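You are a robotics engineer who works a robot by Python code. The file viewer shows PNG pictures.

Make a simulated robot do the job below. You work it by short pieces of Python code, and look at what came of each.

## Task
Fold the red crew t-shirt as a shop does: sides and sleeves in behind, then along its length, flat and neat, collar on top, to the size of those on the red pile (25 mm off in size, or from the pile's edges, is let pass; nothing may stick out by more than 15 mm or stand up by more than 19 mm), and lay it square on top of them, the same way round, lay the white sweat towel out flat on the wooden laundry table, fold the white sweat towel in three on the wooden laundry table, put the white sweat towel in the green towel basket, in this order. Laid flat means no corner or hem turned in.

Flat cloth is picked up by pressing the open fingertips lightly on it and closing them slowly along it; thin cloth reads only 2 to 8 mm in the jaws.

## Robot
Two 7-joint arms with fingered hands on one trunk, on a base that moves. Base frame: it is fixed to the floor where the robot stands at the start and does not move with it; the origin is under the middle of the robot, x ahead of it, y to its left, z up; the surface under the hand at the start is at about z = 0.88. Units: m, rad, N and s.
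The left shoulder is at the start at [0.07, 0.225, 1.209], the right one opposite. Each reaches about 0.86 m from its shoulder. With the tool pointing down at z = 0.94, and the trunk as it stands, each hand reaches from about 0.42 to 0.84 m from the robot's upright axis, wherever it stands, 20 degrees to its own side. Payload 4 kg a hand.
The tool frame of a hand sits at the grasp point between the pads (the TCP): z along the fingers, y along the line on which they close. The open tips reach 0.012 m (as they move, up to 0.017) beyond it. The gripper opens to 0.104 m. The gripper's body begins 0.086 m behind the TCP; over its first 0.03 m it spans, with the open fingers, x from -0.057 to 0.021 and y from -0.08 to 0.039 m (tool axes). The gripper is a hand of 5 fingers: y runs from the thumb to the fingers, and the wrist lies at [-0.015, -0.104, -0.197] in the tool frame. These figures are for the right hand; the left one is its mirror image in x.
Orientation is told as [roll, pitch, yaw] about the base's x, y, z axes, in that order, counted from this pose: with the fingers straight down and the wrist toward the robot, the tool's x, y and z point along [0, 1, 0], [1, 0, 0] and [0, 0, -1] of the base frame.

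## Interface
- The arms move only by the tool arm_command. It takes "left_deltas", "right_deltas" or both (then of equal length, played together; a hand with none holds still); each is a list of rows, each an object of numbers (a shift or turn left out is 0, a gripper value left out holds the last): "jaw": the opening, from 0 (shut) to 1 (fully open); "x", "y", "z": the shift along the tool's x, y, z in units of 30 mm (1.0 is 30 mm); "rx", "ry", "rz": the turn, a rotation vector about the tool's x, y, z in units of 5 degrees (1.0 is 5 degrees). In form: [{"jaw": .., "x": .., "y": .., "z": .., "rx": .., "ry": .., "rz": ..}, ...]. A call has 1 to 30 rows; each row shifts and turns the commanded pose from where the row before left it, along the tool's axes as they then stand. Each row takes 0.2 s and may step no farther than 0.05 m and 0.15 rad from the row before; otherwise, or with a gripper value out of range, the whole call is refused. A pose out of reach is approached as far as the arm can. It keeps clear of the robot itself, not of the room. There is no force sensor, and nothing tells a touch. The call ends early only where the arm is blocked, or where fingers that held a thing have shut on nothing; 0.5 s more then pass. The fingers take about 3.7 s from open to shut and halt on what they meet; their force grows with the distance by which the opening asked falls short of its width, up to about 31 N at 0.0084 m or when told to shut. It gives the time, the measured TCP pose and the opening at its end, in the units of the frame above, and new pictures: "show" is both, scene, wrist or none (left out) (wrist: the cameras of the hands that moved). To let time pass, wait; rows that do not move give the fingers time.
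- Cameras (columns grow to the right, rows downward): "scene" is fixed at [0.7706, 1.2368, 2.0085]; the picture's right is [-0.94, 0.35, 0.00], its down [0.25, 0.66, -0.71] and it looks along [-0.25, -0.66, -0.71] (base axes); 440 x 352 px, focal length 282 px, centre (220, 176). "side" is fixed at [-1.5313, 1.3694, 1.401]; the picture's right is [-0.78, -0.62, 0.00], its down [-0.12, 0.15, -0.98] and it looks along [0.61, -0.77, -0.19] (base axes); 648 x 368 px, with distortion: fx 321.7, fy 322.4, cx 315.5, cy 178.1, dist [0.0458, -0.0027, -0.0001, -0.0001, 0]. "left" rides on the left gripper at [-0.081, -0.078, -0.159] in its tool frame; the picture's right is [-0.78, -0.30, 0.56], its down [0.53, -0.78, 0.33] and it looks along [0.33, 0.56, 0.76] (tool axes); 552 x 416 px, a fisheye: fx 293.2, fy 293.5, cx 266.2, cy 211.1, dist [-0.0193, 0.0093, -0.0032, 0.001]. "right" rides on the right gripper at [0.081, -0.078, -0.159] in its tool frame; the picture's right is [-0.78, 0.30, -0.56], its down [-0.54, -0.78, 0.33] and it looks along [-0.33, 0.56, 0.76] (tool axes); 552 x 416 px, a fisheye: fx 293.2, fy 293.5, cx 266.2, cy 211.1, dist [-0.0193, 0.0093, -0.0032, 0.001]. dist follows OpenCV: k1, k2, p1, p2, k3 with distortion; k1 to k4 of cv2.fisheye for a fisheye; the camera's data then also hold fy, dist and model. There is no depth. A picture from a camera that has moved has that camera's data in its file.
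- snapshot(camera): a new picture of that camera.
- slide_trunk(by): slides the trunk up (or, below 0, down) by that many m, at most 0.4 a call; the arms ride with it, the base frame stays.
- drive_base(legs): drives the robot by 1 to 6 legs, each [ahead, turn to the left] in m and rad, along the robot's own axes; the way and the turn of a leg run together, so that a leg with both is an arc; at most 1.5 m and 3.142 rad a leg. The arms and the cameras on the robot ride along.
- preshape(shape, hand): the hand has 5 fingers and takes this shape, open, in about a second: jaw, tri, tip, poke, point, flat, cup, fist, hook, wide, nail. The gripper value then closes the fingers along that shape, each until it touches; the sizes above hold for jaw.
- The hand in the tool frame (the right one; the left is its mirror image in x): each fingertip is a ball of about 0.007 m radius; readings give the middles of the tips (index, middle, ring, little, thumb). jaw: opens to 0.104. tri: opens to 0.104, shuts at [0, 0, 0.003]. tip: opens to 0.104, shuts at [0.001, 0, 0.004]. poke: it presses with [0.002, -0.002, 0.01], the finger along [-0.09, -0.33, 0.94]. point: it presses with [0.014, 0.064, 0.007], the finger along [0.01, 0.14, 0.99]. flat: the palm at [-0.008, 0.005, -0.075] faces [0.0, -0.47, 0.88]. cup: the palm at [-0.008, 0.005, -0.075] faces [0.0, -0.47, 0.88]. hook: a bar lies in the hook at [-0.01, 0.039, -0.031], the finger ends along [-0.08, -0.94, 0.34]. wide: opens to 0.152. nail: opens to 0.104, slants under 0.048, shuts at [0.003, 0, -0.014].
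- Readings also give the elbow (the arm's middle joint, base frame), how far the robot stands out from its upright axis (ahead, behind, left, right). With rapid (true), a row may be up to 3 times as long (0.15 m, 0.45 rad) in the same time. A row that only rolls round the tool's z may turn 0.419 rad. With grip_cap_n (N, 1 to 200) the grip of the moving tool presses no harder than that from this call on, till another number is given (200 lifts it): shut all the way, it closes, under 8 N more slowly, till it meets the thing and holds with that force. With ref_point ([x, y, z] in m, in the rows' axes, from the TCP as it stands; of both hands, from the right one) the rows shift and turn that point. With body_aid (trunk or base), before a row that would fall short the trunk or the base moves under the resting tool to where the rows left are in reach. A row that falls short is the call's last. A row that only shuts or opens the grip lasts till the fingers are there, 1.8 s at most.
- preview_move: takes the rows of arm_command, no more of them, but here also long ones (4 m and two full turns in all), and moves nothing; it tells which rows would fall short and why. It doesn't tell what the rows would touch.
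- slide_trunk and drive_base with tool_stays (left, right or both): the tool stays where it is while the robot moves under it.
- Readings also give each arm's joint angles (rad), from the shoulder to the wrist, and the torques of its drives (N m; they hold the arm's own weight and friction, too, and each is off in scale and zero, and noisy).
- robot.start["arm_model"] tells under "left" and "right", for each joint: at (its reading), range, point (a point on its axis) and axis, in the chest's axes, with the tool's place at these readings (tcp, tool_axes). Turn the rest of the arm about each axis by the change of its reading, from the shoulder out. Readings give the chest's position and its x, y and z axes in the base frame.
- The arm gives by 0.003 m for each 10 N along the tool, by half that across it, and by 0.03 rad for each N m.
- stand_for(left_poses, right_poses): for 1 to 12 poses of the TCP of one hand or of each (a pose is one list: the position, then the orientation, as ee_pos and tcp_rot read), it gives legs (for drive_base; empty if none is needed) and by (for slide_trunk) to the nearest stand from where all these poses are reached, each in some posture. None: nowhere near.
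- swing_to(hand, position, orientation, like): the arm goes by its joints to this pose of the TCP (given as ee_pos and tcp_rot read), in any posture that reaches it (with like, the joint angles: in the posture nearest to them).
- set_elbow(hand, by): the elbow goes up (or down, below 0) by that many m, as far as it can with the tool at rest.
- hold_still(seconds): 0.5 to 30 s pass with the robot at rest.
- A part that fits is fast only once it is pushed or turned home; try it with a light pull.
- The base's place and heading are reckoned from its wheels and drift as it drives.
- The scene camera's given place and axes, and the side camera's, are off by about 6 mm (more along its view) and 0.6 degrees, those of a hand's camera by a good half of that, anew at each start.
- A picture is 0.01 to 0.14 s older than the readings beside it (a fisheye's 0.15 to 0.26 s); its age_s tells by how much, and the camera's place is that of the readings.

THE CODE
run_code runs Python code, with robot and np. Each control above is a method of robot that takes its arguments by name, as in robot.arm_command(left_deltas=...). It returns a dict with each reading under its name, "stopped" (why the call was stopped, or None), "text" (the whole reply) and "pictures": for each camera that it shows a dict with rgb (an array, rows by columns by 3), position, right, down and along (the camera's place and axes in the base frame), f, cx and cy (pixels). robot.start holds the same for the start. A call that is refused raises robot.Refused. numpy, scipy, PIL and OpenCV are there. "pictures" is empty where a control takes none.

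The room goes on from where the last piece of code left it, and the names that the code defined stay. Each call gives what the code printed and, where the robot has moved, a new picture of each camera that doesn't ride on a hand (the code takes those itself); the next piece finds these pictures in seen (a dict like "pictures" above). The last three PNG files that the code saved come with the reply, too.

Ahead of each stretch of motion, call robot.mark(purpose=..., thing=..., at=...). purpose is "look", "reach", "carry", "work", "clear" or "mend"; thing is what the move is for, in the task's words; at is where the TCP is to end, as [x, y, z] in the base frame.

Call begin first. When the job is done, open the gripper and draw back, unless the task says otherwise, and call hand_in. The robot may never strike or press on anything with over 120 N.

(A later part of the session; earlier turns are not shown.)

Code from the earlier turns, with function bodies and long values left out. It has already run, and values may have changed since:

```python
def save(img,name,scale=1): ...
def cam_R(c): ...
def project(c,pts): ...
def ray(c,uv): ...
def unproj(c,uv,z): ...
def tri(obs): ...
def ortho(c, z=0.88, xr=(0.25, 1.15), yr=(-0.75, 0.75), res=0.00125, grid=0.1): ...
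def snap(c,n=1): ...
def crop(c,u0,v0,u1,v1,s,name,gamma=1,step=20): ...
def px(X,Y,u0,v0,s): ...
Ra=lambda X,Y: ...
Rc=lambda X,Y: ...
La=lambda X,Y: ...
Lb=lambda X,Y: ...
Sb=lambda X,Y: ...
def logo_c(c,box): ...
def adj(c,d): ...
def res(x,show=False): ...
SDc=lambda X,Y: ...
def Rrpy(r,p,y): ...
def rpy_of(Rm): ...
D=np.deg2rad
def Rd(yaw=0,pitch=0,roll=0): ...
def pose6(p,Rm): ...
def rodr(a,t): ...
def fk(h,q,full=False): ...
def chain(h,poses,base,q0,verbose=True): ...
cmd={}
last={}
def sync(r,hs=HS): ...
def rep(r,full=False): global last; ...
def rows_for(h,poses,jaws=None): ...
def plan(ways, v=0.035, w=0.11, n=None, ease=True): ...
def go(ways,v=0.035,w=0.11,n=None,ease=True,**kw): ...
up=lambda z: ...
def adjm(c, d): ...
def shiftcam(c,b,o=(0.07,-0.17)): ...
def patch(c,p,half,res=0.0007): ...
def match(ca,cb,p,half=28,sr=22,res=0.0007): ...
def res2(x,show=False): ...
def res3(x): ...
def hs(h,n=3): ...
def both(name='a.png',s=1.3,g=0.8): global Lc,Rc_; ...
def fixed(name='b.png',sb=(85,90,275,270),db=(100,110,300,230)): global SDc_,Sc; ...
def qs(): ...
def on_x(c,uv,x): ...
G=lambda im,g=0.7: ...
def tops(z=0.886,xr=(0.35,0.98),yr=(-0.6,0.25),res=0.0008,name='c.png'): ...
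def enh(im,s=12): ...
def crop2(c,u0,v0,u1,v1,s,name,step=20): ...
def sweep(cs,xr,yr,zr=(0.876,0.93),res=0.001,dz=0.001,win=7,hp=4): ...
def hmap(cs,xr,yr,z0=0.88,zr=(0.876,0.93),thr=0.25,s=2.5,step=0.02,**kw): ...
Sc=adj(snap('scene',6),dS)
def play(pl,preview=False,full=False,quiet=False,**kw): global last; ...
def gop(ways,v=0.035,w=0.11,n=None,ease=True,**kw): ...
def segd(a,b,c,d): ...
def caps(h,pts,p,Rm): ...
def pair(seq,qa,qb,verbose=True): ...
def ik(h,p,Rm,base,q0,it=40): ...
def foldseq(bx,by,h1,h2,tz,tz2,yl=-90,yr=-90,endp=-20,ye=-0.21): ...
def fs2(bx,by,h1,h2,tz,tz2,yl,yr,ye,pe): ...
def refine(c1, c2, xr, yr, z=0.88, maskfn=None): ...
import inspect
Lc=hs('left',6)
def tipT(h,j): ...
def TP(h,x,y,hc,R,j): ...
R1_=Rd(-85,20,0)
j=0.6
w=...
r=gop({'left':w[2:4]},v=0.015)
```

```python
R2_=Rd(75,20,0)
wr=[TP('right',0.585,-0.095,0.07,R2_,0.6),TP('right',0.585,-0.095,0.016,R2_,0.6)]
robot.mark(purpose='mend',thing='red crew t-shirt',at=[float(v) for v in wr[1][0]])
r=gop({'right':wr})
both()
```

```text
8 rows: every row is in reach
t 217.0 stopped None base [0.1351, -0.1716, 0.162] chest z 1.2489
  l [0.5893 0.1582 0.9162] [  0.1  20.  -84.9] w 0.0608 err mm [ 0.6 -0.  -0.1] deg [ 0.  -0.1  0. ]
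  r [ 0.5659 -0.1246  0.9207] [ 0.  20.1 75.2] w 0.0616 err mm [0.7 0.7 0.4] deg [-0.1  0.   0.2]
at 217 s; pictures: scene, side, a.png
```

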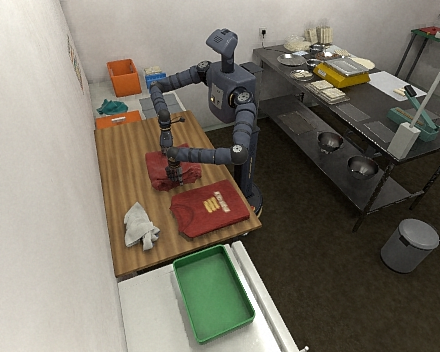

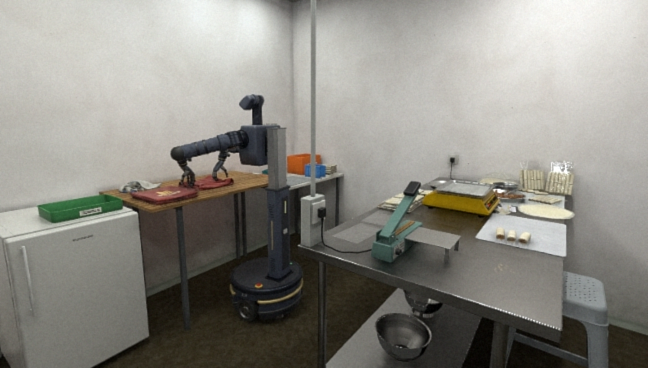

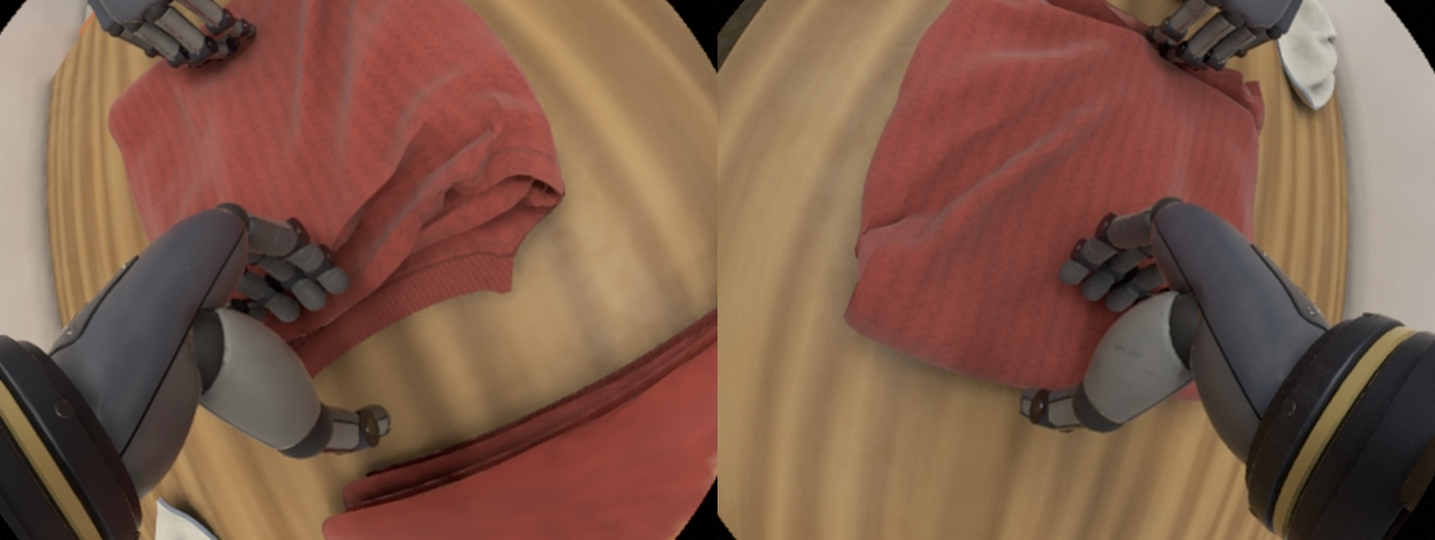

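```python
wl=[TP('left',0.603,0.075,0.013,R1_,0.6)]
wr=[TP('right',0.585,-0.147,0.016,R2_,0.6)]
robot.mark(purpose='mend',thing='red crew t-shirt',at=[float(v) for v in wr[0][0]])
r=gop({'left':wl,'right':wr},v=0.012)
both(); fixed(); tops(0.895,(0.35,0.85),(-0.3,0.3),0.0007)
```

```text
7 rows: every row is in reach
t 218.7 stopped None base [0.1351, -0.1716, 0.162] chest z 1.2482
  l [0.5884 0.1078 0.9167] [  0.1  20.  -84.9] w 0.0608 err mm [-0.3 -0.4 -0.6] deg [ 0.  -0.1  0. ]
  r [ 0.5657 -0.1764  0.9203] [ 0.1 20.  75.1] w 0.0616 err mm [0.5 0.9 0. ] deg [0.  0.1 0.1]
at 219 s; pictures: scene, side, a.png, b.png, c.png
```

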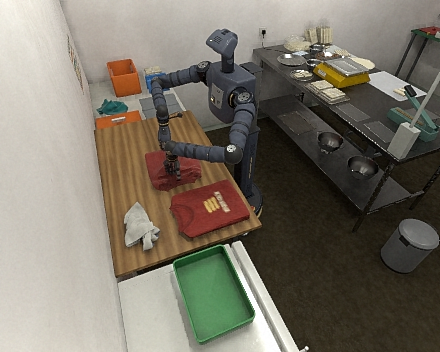

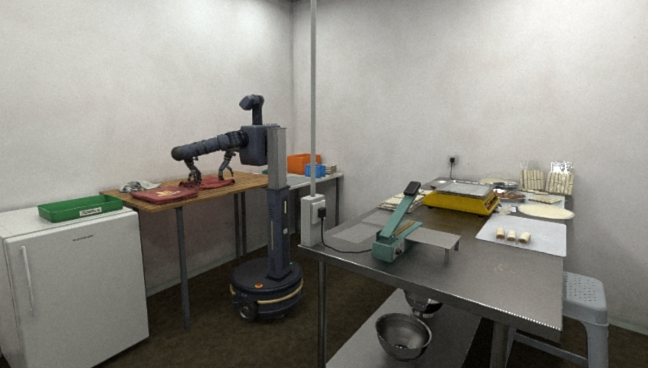

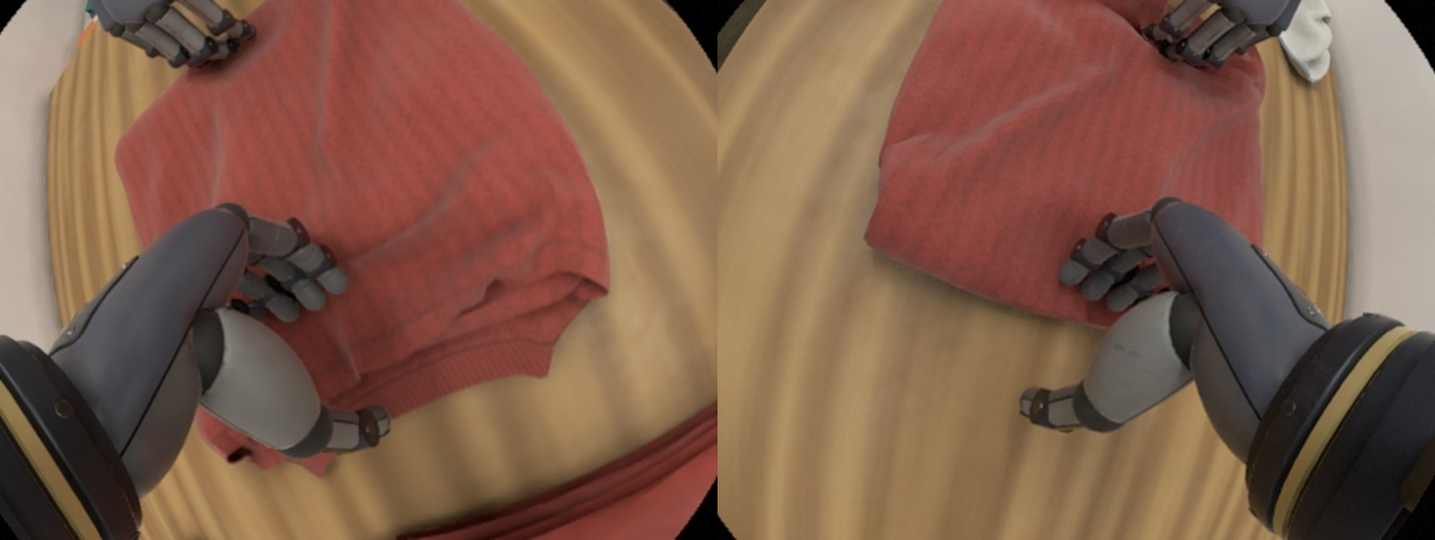

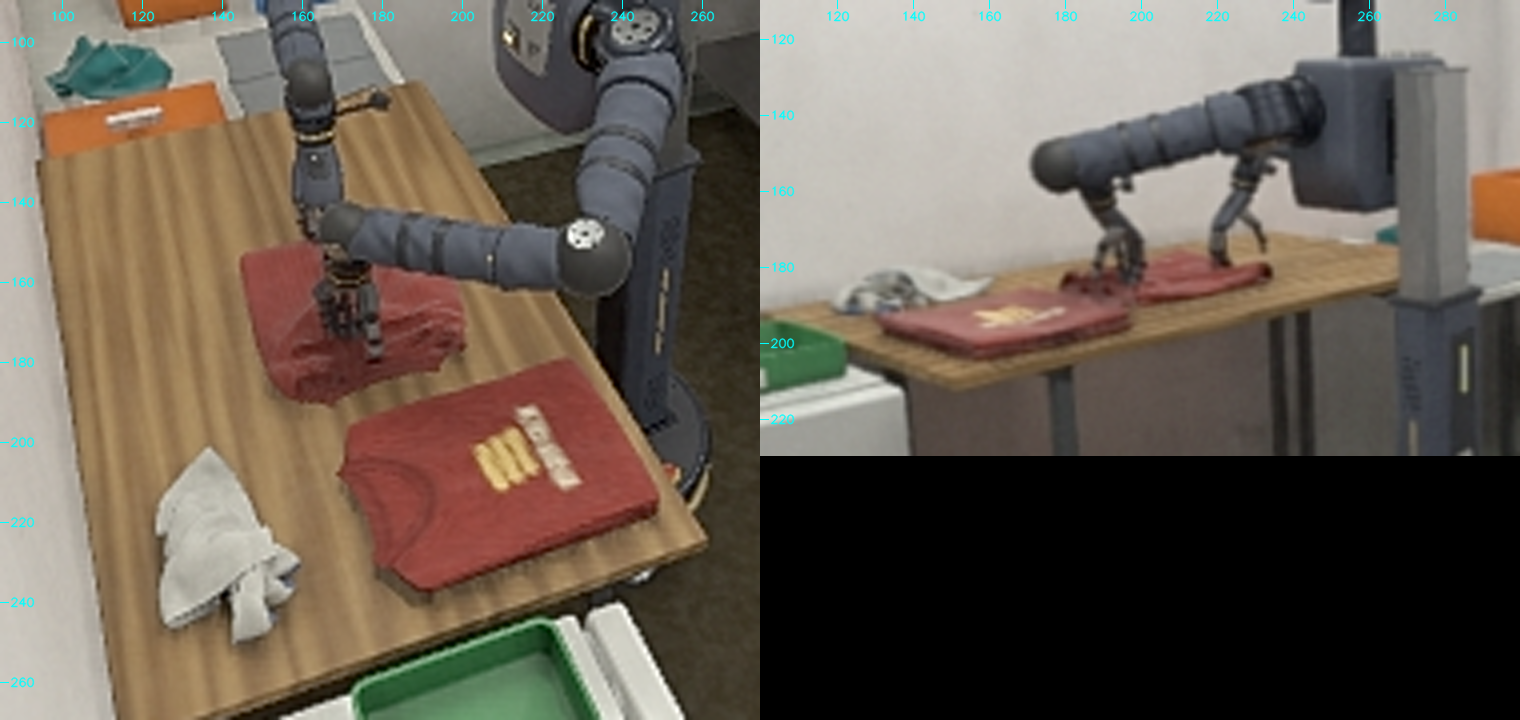

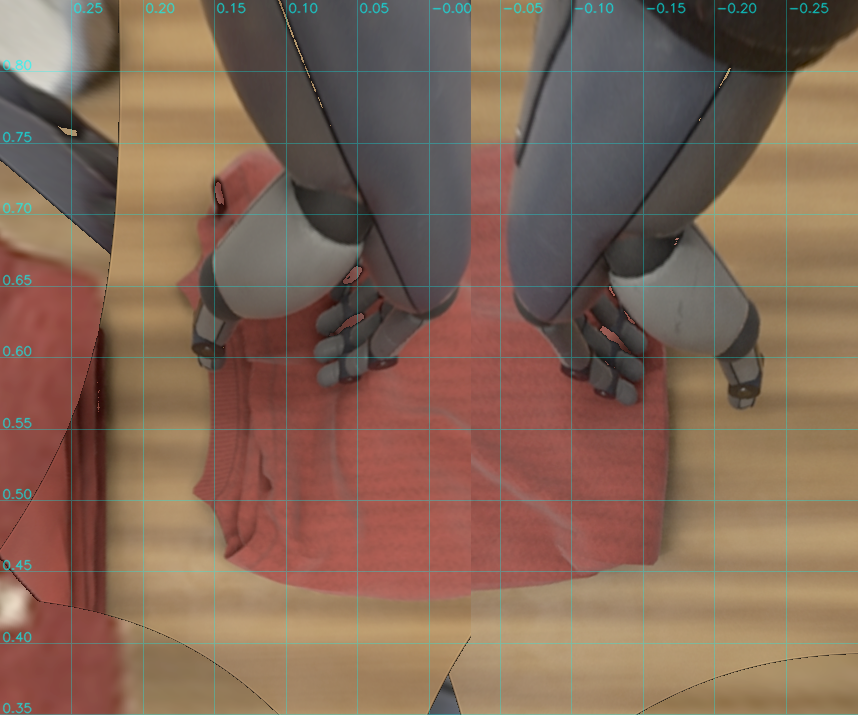

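```python
pl,_=cmd['left']; pr,_=cmd['right']
robot.mark(purpose='clear',thing='red crew t-shirt',at=[0.68,0.10,1.03])
r=gop({'left':[(pl+up(0.04),R1_,0.6),(np.array([0.70,0.09,1.03]),Rd(-70,10,0),0.4)],'right':[(pr+up(0.04),R2_,0.6),(np.array([0.68,-0.19,1.03]),Rd(70,10,0),0.4)]})
both(); fixed(); tops(0.895,(0.35,0.85),(-0.3,0.3),0.0007)
```

```text
7 rows: every row is in reach
t 220.8 stopped None base [0.1351, -0.1716, 0.162] chest z 1.2487
  l [0.7    0.0893 1.0305] [ -0.1   9.9 -69.9] w 0.041 err mm [ 0.  -0.7  0.5] deg [-0.1  0.1  0.1]
  r [ 0.6799 -0.1896  1.0303] [ 0.1  9.9 70.2] w 0.0406 err mm [-0.1  0.4  0.3] deg [0.1 0.1 0.2]
at 221 s; pictures: scene, side, a.png, b.png, c.png
```

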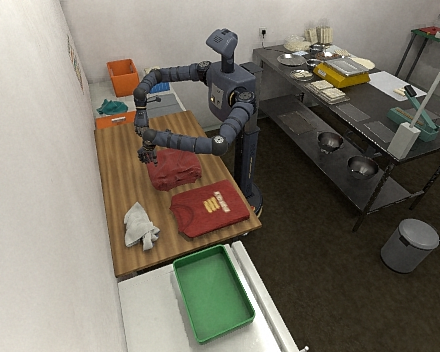

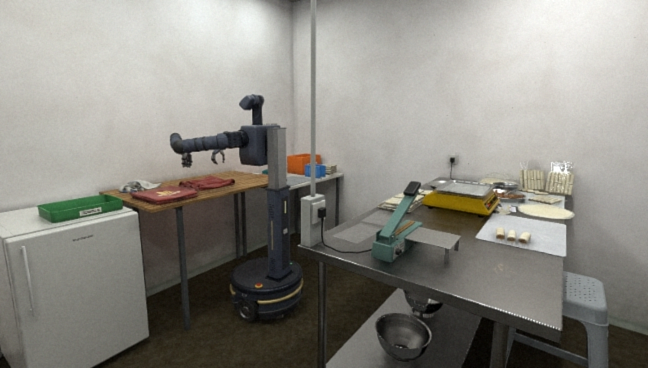

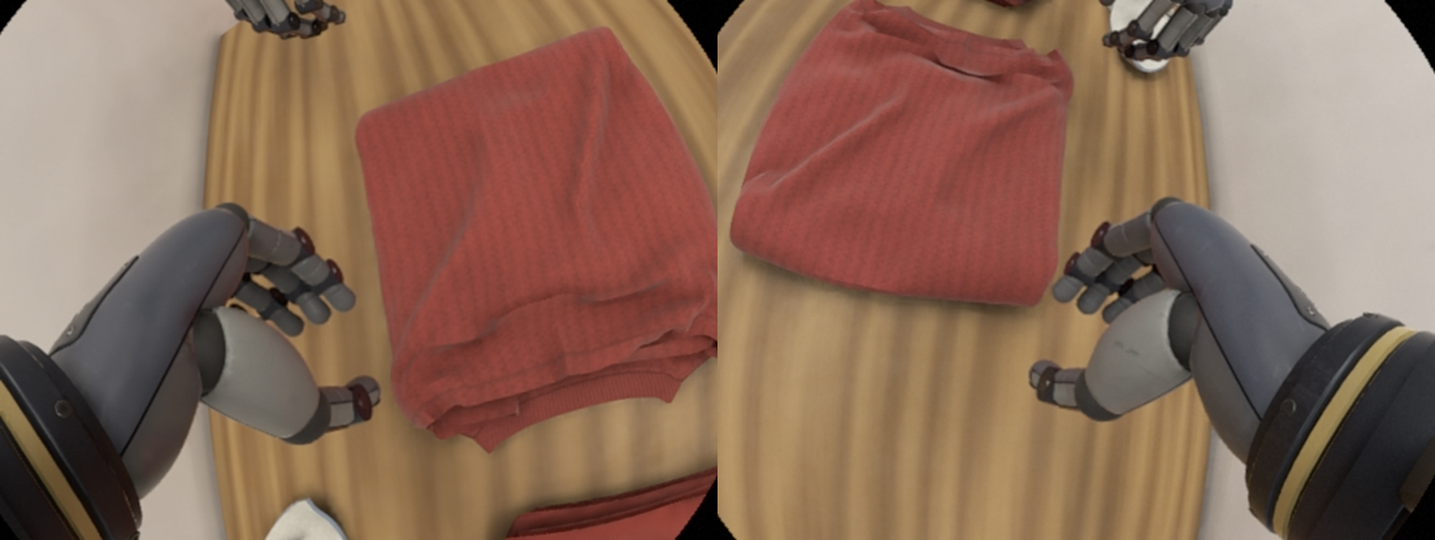

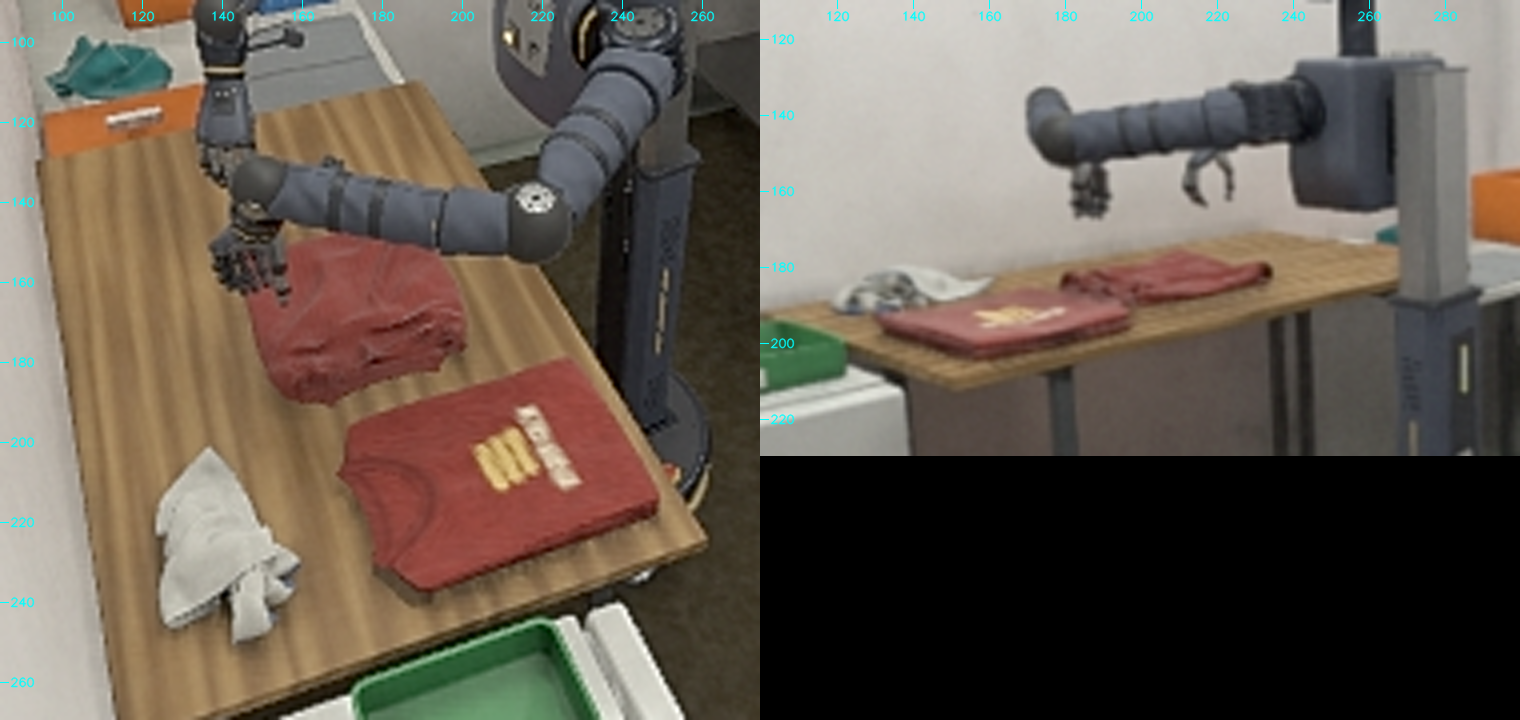

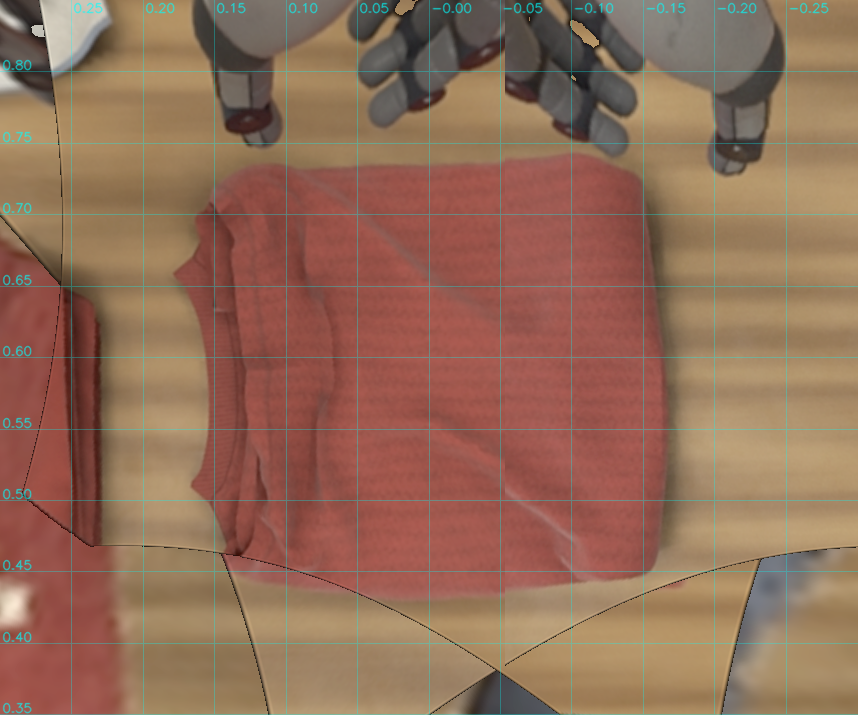

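```python
Lc=hs('left',8); Rc_=hs('right',8)
Rr=refine(Lc,Rc_,(0.36,0.95),(-0.4,0.22))
H=hmap([Lc,Rr],(0.42,0.76),(-0.2,0.19),zr=(0.876,0.935))
save(H,'a.png')
crop2(Lc,280,190,552,360,5,'b.png')
crop2(Rc_,0,0,290,250,4,'c.png')
```

```text
refine 22659 [-1.4 -1.   2.4 -0.2  1.  -0.2]
at 221 s; pictures: a.png, b.png, c.png
```

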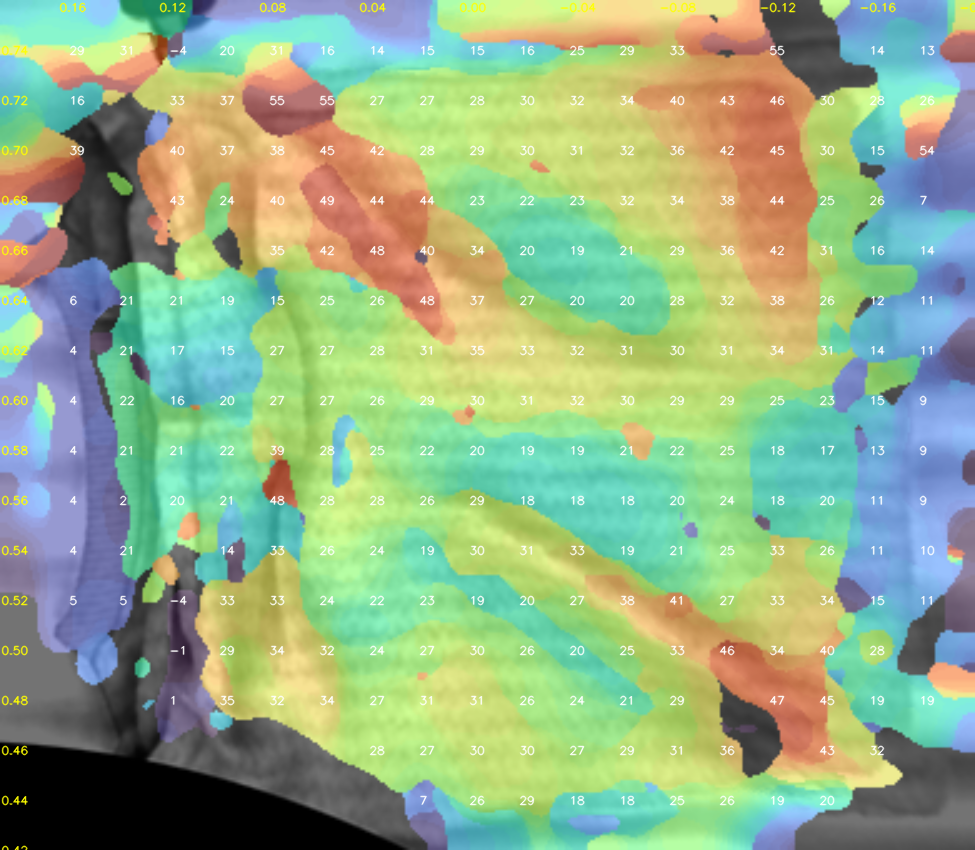

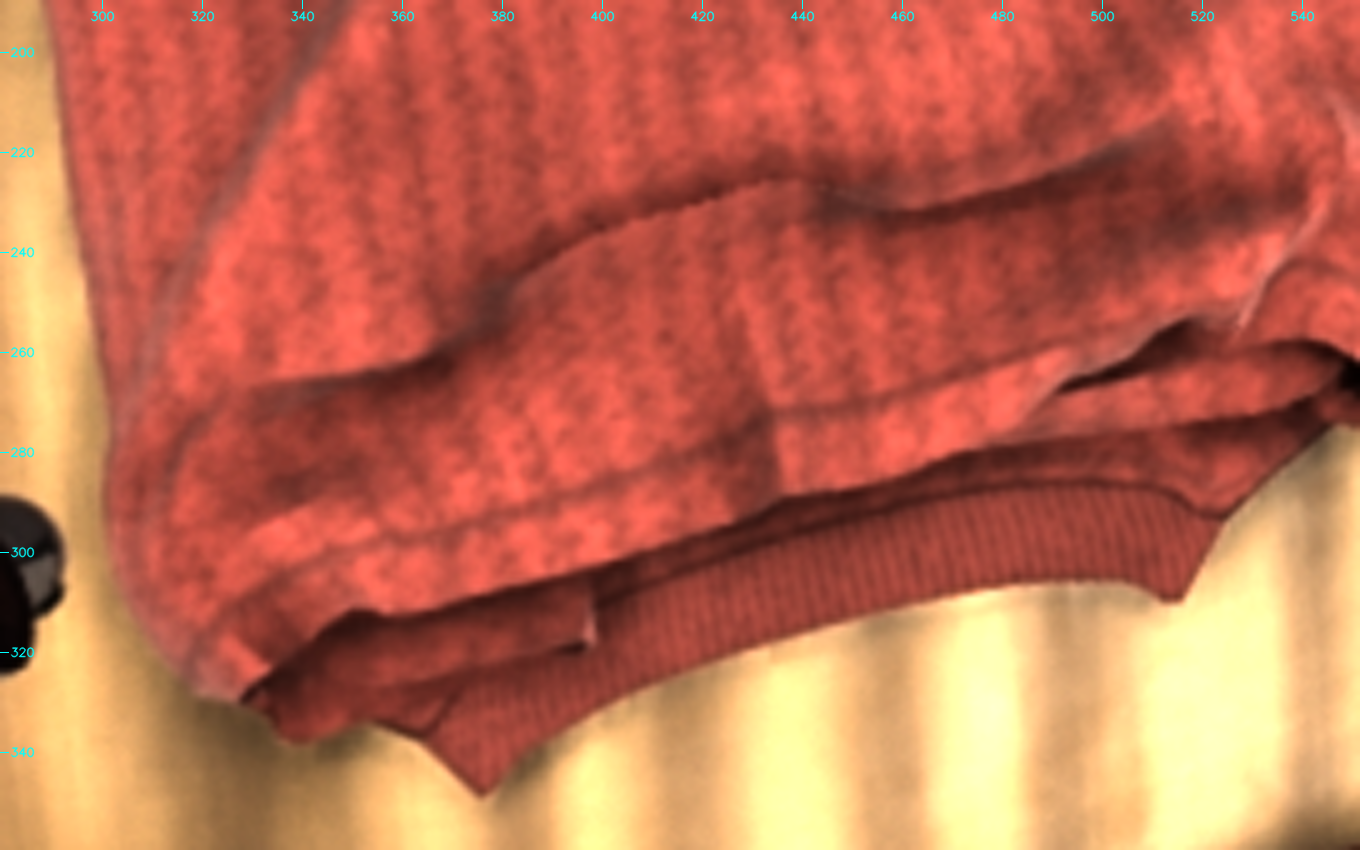

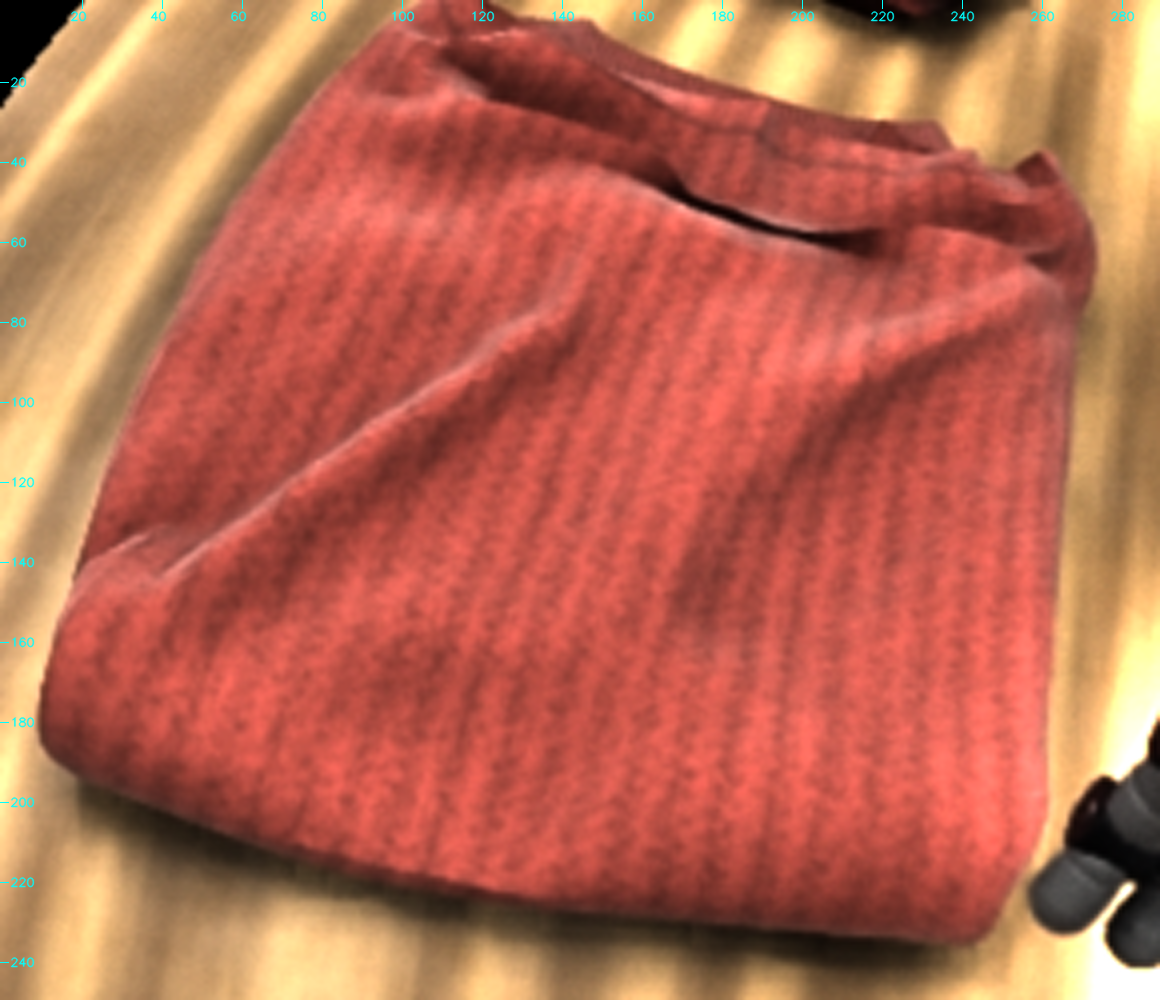

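```python
print('collar far',np.round(unproj(Lc,376,348.5,0.885),3) if True else 0)
print('collar near',np.round(unproj(Lc,515,310,0.885),3))
for u,v,z in [(245,234,0.897),(200,231,0.897),(150,227,0.892),(100,219,0.892),(50,203,0.897),(12,185,0.90),(9,178,0.905),(261,200,0.905),(263,150,0.90),(60,55,0.895),(30,110,0.895)]:
    print((u,v),np.round(unproj(Rr,u,v,z),3))
print(qs())
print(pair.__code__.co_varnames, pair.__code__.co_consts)
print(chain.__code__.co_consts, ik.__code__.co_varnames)
print(ik('left',*cmd['left'],(0.1351,-0.1716,0.162,1.2487),qs()['left'] if isinstance(qs(),dict) else qs()[0]))
```

```text
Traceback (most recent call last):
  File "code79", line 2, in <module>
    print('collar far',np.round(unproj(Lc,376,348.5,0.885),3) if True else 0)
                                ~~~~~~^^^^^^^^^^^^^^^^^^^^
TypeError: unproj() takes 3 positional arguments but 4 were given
at 221 s; pictures: none, as the robot has not moved
```

```python
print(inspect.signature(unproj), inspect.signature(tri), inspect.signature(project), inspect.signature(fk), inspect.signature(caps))
print('collar far',np.round(unproj(Lc,(376,348.5),0.885),3))
print('collar near',np.round(unproj(Lc,(515,310),0.885),3))
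for u,v,z in [(245,234,0.897),(200,231,0.897),(150,227,0.892),(100,219,0.892),(50,203,0.897),(12,185,0.90),(9,178,0.905),(261,200,0.905),(263,150,0.90),(60,55,0.895),(30,110,0.895)]:
    print((u,v),np.round(unproj(Rr,(u,v),z),3))
print(qs())
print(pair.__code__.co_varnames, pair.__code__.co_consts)
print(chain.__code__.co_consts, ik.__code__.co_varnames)
print(ik('left',*cmd['left'],(0.1351,-0.1716,0.162,1.2487),qs()['left'] if isinstance(qs(),dict) else qs()[0]))
```

```text
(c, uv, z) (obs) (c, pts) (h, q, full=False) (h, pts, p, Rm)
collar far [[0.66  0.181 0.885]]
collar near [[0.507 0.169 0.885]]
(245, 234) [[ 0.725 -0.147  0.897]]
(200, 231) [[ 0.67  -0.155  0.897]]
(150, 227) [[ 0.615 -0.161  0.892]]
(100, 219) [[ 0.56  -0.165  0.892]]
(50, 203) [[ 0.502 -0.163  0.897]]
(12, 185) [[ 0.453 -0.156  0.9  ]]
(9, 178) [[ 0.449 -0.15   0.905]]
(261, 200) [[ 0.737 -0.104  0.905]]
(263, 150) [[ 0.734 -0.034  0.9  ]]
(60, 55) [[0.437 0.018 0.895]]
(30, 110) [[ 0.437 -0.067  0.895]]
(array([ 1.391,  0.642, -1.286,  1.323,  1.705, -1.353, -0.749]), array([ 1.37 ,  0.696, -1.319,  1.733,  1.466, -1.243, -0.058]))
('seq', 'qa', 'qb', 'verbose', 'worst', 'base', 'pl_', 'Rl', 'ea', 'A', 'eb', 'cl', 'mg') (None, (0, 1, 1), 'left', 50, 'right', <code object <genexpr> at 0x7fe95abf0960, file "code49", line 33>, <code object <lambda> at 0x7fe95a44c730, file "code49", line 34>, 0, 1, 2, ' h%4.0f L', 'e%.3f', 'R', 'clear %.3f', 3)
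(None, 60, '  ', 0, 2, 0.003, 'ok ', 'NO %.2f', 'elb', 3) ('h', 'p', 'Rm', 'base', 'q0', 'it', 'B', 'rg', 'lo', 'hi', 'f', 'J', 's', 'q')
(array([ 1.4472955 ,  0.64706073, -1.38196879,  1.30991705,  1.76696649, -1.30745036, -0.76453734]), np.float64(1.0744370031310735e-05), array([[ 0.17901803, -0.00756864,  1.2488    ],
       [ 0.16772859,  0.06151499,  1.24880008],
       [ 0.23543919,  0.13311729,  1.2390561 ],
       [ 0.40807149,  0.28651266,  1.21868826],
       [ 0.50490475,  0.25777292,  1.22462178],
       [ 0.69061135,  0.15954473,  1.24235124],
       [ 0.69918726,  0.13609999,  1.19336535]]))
at 221 s; pictures: none, as the robot has not moved
```

```python
qa,qb=qs()
print(robot.start['arm_model']['right']['joints'][0] if 'joints' in robot.start['arm_model']['right'] else robot.start['arm_model']['right'].keys())
am=robot.start['arm_model']
for h in ('left','right'):
    print([np.round(j['range'],2).tolist() for j in am[h]['joints']])
print(np.round(Rd(0,0,10),3))
def pk(c,yaw,pitch,half=0.103,ro=8):
    t=np.array([-np.sin(D(yaw)) if callable(D) else -np.sin(yaw*D), np.cos(D(yaw)) if callable(D) else np.cos(yaw*D),0])
    return t
print(D)
```

```text
dict_keys(['at', 'range', 'point', 'axis', 'slides', 'tcp', 'tool_axes'])
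Traceback (most recent call last):
  File "code81", line 6, in <module>
    print([np.round(j['range'],2).tolist() for j in am[h]['joints']])
                                                    ~~~~~^^^^^^^^^^
KeyError: 'joints'
at 221 s; pictures: none, as the robot has not moved
```

```python
for h in ('left','right'): print(np.round(am[h]['range'],2).tolist())
print(np.round(Rd(0,0,10),3)); print(D)
def PK(c,yaw,pitch,half=0.103,ro=8):
    a=np.radians(yaw); t=np.array([-np.sin(a),np.cos(a),0]); c=np.array(c,float)
    return (c+half*t,Rd(yaw,pitch,SG*ro)),(c-half*t,Rd(yaw,pitch,-SG*ro))
# sign so that left wrist leans outward (+t)
SG=1 if (Rd(0,0,10)@np.array([0,0,-1.]))[1]>0 else -1
print('SG',SG)
def test(base,seq,qa,qb):
    out=[]
    for b,(c,yaw,pitch) in zip(base,seq):
        (pl,Rl),(pr,Rr_)=PK(c,yaw,pitch)
        qa,ea,A=ik('left',pl,Rl,b,qa); qb,eb,B=ik('right',pr,Rr_,b,qb)
        out.append((ea,eb,qa,qb))
        print('  ',c,yaw,pitch,'L',np.round(qa,2),'%.3f'%ea,'R',np.round(qb,2),'%.3f'%eb)
    return out
for bx,by,hd in [(0.12,0.05,-35),(0.10,0.10,-45),(0.12,-0.03,-30),(0.135,-0.17,-35)]:
    print(bx,by,hd)
    seq=[((0.588,-0.14,1.0),-50,0),((0.588,-0.14,0.95),-88,8),((0.588,-0.14,0.895),-88,8),((0.588,-0.12,1.1),-88,-10),((0.588,-0.10,1.30),-88,-30),((0.56,-0.10,1.30),-60,-30),((0.56,-0.12,1.30),hd,-30)]
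    base=[(bx,by,np.radians(hd),z) for z in (1.3,1.3,1.3,1.35,1.42,1.42,1.42)]
    test(base,seq,qa,qb)
```

```text
[[-1.15, 2.97], [-0.4, 2.57], [-2.57, 2.57], [0.03, 2.51], [-2.86, 2.86], [-2.01, 2.01], [-3.0, 3.0]]
[[-1.15, 2.97], [-0.4, 2.57], [-2.57, 2.57], [0.03, 2.51], [-2.86, 2.86], [-2.01, 2.01], [-3.0, 3.0]]
[[ 0.     1.     0.   ]
 [ 0.985  0.     0.174]
 [ 0.174  0.    -0.985]]
<ufunc 'deg2rad'>
SG -1
0.12 0.05 -35
   (0.588, -0.14, 1.0) -50 0 L [ 0.88  1.06 -1.08  2.    0.93 -0.99  0.73] 0.000 R [ 1.46  0.29 -1.82  2.01  0.72 -1.56  2.13] 0.000
   (0.588, -0.14, 0.95) -88 8 L [ 1.01  0.7  -1.12  1.4   1.43 -1.12 -0.33] 0.000 R [ 1.4   0.   -1.87  1.79  1.04 -1.76  2.84] 0.000
   (0.588, -0.14, 0.895) -88 8 L [ 0.94  0.66 -1.14  1.31  1.42 -1.03 -0.41] 0.000 R [ 1.19  0.02 -1.84  1.7   0.83 -1.78  2.76] 0.000
   (0.588, -0.12, 1.1) -88 -10 L [ 0.91  0.91 -0.88  1.65  1.63 -1.02 -0.41] 0.000 R [ 1.84 -0.31 -1.98  1.76  1.45 -1.83  2.97] 0.001
   (0.588, -0.1, 1.3) -88 -30 L [ 0.7   0.94 -0.37  1.79  1.79 -1.05 -0.48] 0.000 R [ 2.23 -0.37 -1.87  1.78  1.66 -1.98  2.82] 0.037
   (0.56, -0.1, 1.3) -60 -30 L [ 0.24  0.95  0.05  2.32  1.11 -1.03  0.29] 0.000 R [ 2.33 -0.24 -1.94  2.17  1.33 -1.76  2.76] 0.000
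   (0.56, -0.12, 1.3) -35 -30 L [ 0.66  1.19 -0.54  2.48  0.58 -1.21  1.13] 0.038 R [ 2.04  0.26 -1.96  2.37  0.64 -1.62  2.27] 0.000
0.1 0.1 -45
   (0.588, -0.14, 1.0) -50 0 L [ 0.89  1.19 -1.1   1.98  0.93 -0.93  0.83] 0.000 R [ 1.36  0.19 -1.68  1.78  0.67 -1.46  1.81] 0.000
   (0.588, -0.14, 0.95) -88 8 L [ 0.98  0.82 -1.07  1.37  1.46 -1.09 -0.31] 0.000 R [ 1.37 -0.08 -1.83  1.6   0.96 -1.68  2.57] 0.000
   (0.588, -0.14, 0.895) -88 8 L [ 0.9   0.77 -1.07  1.27  1.44 -1.   -0.39] 0.000 R [ 1.17 -0.07 -1.79  1.51  0.76 -1.68  2.49] 0.000
   (0.588, -0.12, 1.1) -88 -10 L [ 0.83  1.04 -0.79  1.64  1.64 -0.97 -0.39] 0.000 R [ 1.74 -0.33 -1.93  1.62  1.24 -1.84  2.71] 0.000
   (0.588, -0.1, 1.3) -88 -30 L [ 0.55  1.04 -0.2   1.78  1.78 -1.01 -0.46] 0.000 R [ 2.12 -0.37 -1.84  1.7   1.4  -1.98  2.63] 0.040
   (0.56, -0.1, 1.3) -60 -30 L [ 0.09  0.93  0.26  2.32  1.05 -1.07  0.31] 0.000 R [ 2.19 -0.19 -1.93  2.06  1.07 -1.73  2.53] 0.000
   (0.56, -0.12, 1.3) -45 -30 L [ 0.13  1.06  0.07  2.48  0.64 -1.18  0.83] 0.003 R [ 2.    0.11 -1.92  2.17  0.67 -1.59  2.22] 0.000
0.12 -0.03 -30
   (0.588, -0.14, 1.0) -50 0 L [ 0.9   1.18 -1.14  2.04  1.04 -0.88  0.6 ] 0.000 R [ 1.55  0.12 -1.9   2.02  0.84 -1.64  2.39] 0.000
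   (0.588, -0.14, 0.95) -88 8 L [ 1.01  0.79 -1.16  1.49  1.51 -1.11 -0.41] 0.000 R [ 1.32 -0.12 -1.82  1.74  1.06 -1.87  2.97] 0.001
   (0.588, -0.14, 0.895) -88 8 L [ 0.92  0.74 -1.16  1.39  1.48 -1.03 -0.49] 0.000 R [ 1.14 -0.11 -1.84  1.65  0.87 -1.86  2.9 ] 0.000
   (0.588, -0.12, 1.1) -88 -10 L [ 0.86  0.98 -0.83  1.69  1.73 -1.06 -0.54] 0.000 R [ 1.71 -0.37 -1.87  1.64  1.44 -1.98  2.97] 0.021
   (0.588, -0.1, 1.3) -88 -30 L [ 0.63  0.95 -0.26  1.77  1.89 -1.17 -0.59] 0.000 R [ 2.25 -0.37 -1.81  1.76  1.77 -1.98  2.89] 0.076
   (0.56, -0.1, 1.3) -60 -30 L [ 0.08  0.94  0.27  2.3   1.35 -1.05  0.05] 0.000 R [ 2.25 -0.37 -1.81  2.04  1.45 -1.94  2.81] 0.001
   (0.56, -0.12, 1.3) -30 -30 L [ 0.09  1.3   0.06  2.48  0.77 -1.02  0.98] 0.057 R [ 2.14  0.08 -1.96  2.37  0.78 -1.65  2.43] 0.000
0.135 -0.17 -35
   (0.588, -0.14, 1.0) -50 0 L [ 1.02  1.78 -1.48  2.17  1.41 -0.48  0.21] 0.000 R [ 1.4  -0.34 -1.82  1.78  0.85 -1.83  2.43] 0.001
   (0.588, -0.14, 0.95) -88 8 L [ 0.92  1.34 -1.26  1.78  1.78 -0.91 -0.62] 0.000 R [ 1.04 -0.37 -1.74  1.6   0.83 -1.98  2.9 ] 0.050
   (0.588, -0.14, 0.895) -88 8 L [ 0.73  1.26 -1.16  1.68  1.73 -0.85 -0.69] 0.000 R [ 0.8  -0.37 -1.73  1.47  0.53 -1.98  2.76] 0.039
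   (0.588, -0.12, 1.1) -88 -10 L [ 0.98  1.6  -1.24  1.85  2.31 -0.85 -1.02] 0.000 R [ 1.52 -0.37 -1.7   1.75  1.25 -1.98  2.97] 0.134
   (0.588, -0.1, 1.3) -88 -30 L [ 2.03  1.79 -1.95  1.83  2.56 -1.08 -1.1 ] 0.000 R [ 2.41 -0.37 -1.57  1.79  1.87 -1.87  2.85] 0.192
   (0.56, -0.1, 1.3) -60 -30 L [ 1.95  2.23 -1.76  2.24  2.16 -0.82 -0.62] 0.000 R [ 2.38 -0.37 -1.57  1.99  1.53 -1.8   2.66] 0.112
   (0.56, -0.12, 1.3) -35 -30 L [ 1.52  2.44 -1.58  2.48  1.9  -0.36 -0.21] 0.025 R [ 1.95 -0.37 -1.65  2.09  0.89 -1.98  2.37] 0.019
at 221 s; pictures: none, as the robot has not moved
```

```python
fixed(sb=(85,45,200,140),db=(270,140,350,195))
for uv in [(110,78),(139,74),(150,92),(160,85)]:
    print(uv,[np.round(unproj(Sc,uv,z)[0],2).tolist() for z in (0.8,0.9,1.0)])
bx,by,hd=0.10,0.10,-48
seq=[((0.588,-0.14,1.0),-60,0),((0.588,-0.14,0.95),-87,8),((0.588,-0.14,0.895),-87,10),((0.588,-0.14,1.05),-85,5),((0.57,-0.17,1.2),-70,-5),((0.54,-0.23,1.31),-55,-15),((0.48,-0.31,1.32),-48,-25)]
base=[(bx,by,np.radians(hd),z) for z in (1.3,1.3,1.3,1.3,1.35,1.40,1.40)]
o=test(base,seq,qa,qb)
```

```text
(110, 78) [[0.84, -1.51, 0.8], [0.83, -1.29, 0.9], [0.82, -1.06, 1.0]]
(139, 74) [[0.57, -1.5, 0.8], [0.58, -1.28, 0.9], [0.6, -1.05, 1.0]]
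(150, 92) [[0.53, -1.11, 0.8], [0.55, -0.92, 0.9], [0.57, -0.72, 1.0]]
(160, 85) [[0.42, -1.21, 0.8], [0.45, -1.01, 0.9], [0.48, -0.8, 1.0]]
   (0.588, -0.14, 1.0) -60 0 L [ 0.96  1.25 -1.18  1.9   1.13 -0.81  0.56] 0.000 R [ 1.43  0.05 -1.77  1.74  0.75 -1.54  2.04] 0.000
   (0.588, -0.14, 0.95) -87 8 L [ 0.98  0.93 -1.13  1.44  1.5  -1.02 -0.27] 0.000 R [ 1.35 -0.13 -1.81  1.56  0.93 -1.67  2.5 ] 0.000
   (0.588, -0.14, 0.895) -87 10 L [ 0.91  0.86 -1.13  1.33  1.46 -0.98 -0.32] 0.000 R [ 1.15 -0.1  -1.76  1.48  0.74 -1.65  2.41] 0.000
   (0.588, -0.14, 1.05) -85 5 L [ 1.12  1.03 -1.08  1.58  1.56 -1.13 -0.14] 0.000 R [ 1.71 -0.15 -1.84  1.67  1.24 -1.64  2.53] 0.000
   (0.57, -0.17, 1.2) -70 -5 L [ 1.23  1.17 -1.04  1.89  1.41 -1.07  0.35] 0.000 R [ 2.03  0.02 -1.86  1.86  1.27 -1.52  2.28] 0.000
   (0.54, -0.23, 1.31) -55 -15 L [ 1.4   1.1  -1.13  2.12  1.03 -1.18  0.96] 0.000 R [ 2.02  0.36 -1.8   2.03  1.   -1.42  1.92] 0.000
   (0.48, -0.31, 1.32) -48 -25 L [ 1.62  0.82 -1.45  2.21  0.65 -1.35  1.47] 0.000 R [ 1.79  0.77 -1.64  2.19  0.67 -1.31  1.6 ] 0.000
at 221 s; pictures: b.png
```

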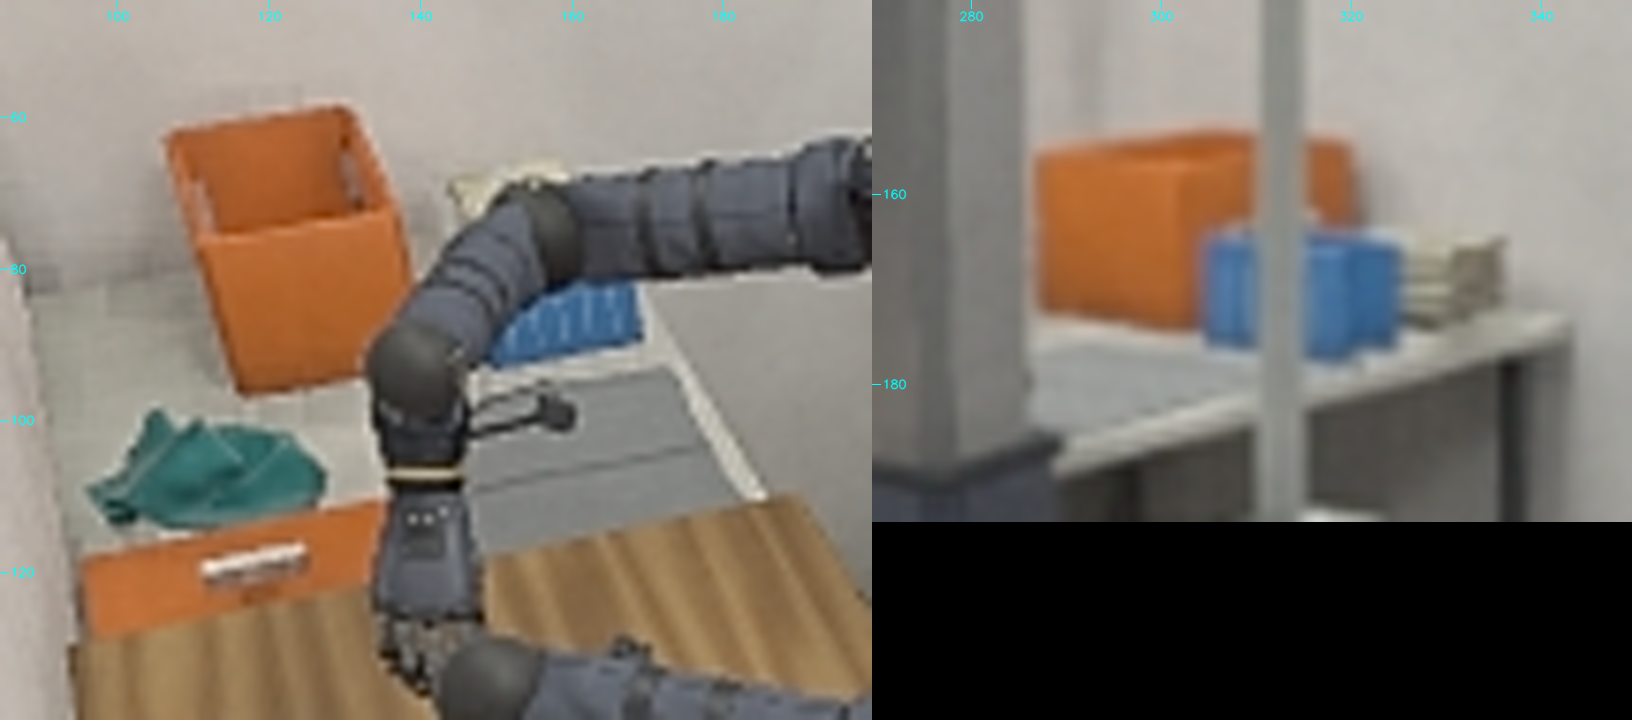

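```python
def legs_back(to,hd_end):
    b=last['robot x, y, heading'] if 'robot x, y, heading' in last else None
    x,y,h=b
    dx,dy=to[0]-x,to[1]-y; d=np.hypot(dx,dy); h1=np.arctan2(-dy,-dx)
    wr=lambda a:(a+np.pi)%(2*np.pi)-np.pi
    return [[0,float(wr(h1-h))],[float(-d),0],[0,float(wr(hd_end-h1))]]
lg=legs_back((0.10,0.10),np.radians(-48)); print(lg)
robot.mark(purpose='reach',thing='red crew t-shirt',at=[0.69,-0.13,0.9])
r=robot.drive_base(legs=lg); sync(r); rep(r,False)
both(); fixed(); tops(0.895,(0.35,0.85),(-0.3,0.3),0.0007)
```

```text
[[0, -1.6042745009808717], [-0.27385866792928065, 0], [0, 0.6045164600235937]]
t 228.5 stopped None base [0.1074, 0.0962, -0.847] chest z 1.2487
  l [ 0.6274 -0.2399  1.0301] [  -0.1   10.1 -127.6] w 0.0413 err mm [0. 0. 0.] deg [0. 0. 0.]
  r [ 0.3814 -0.3722  1.0297] [ 0.1  9.9 12.6] w 0.0413 err mm [0. 0. 0.] deg [0. 0. 0.]
at 228 s; pictures: scene, side, a.png, b.png, c.png
```

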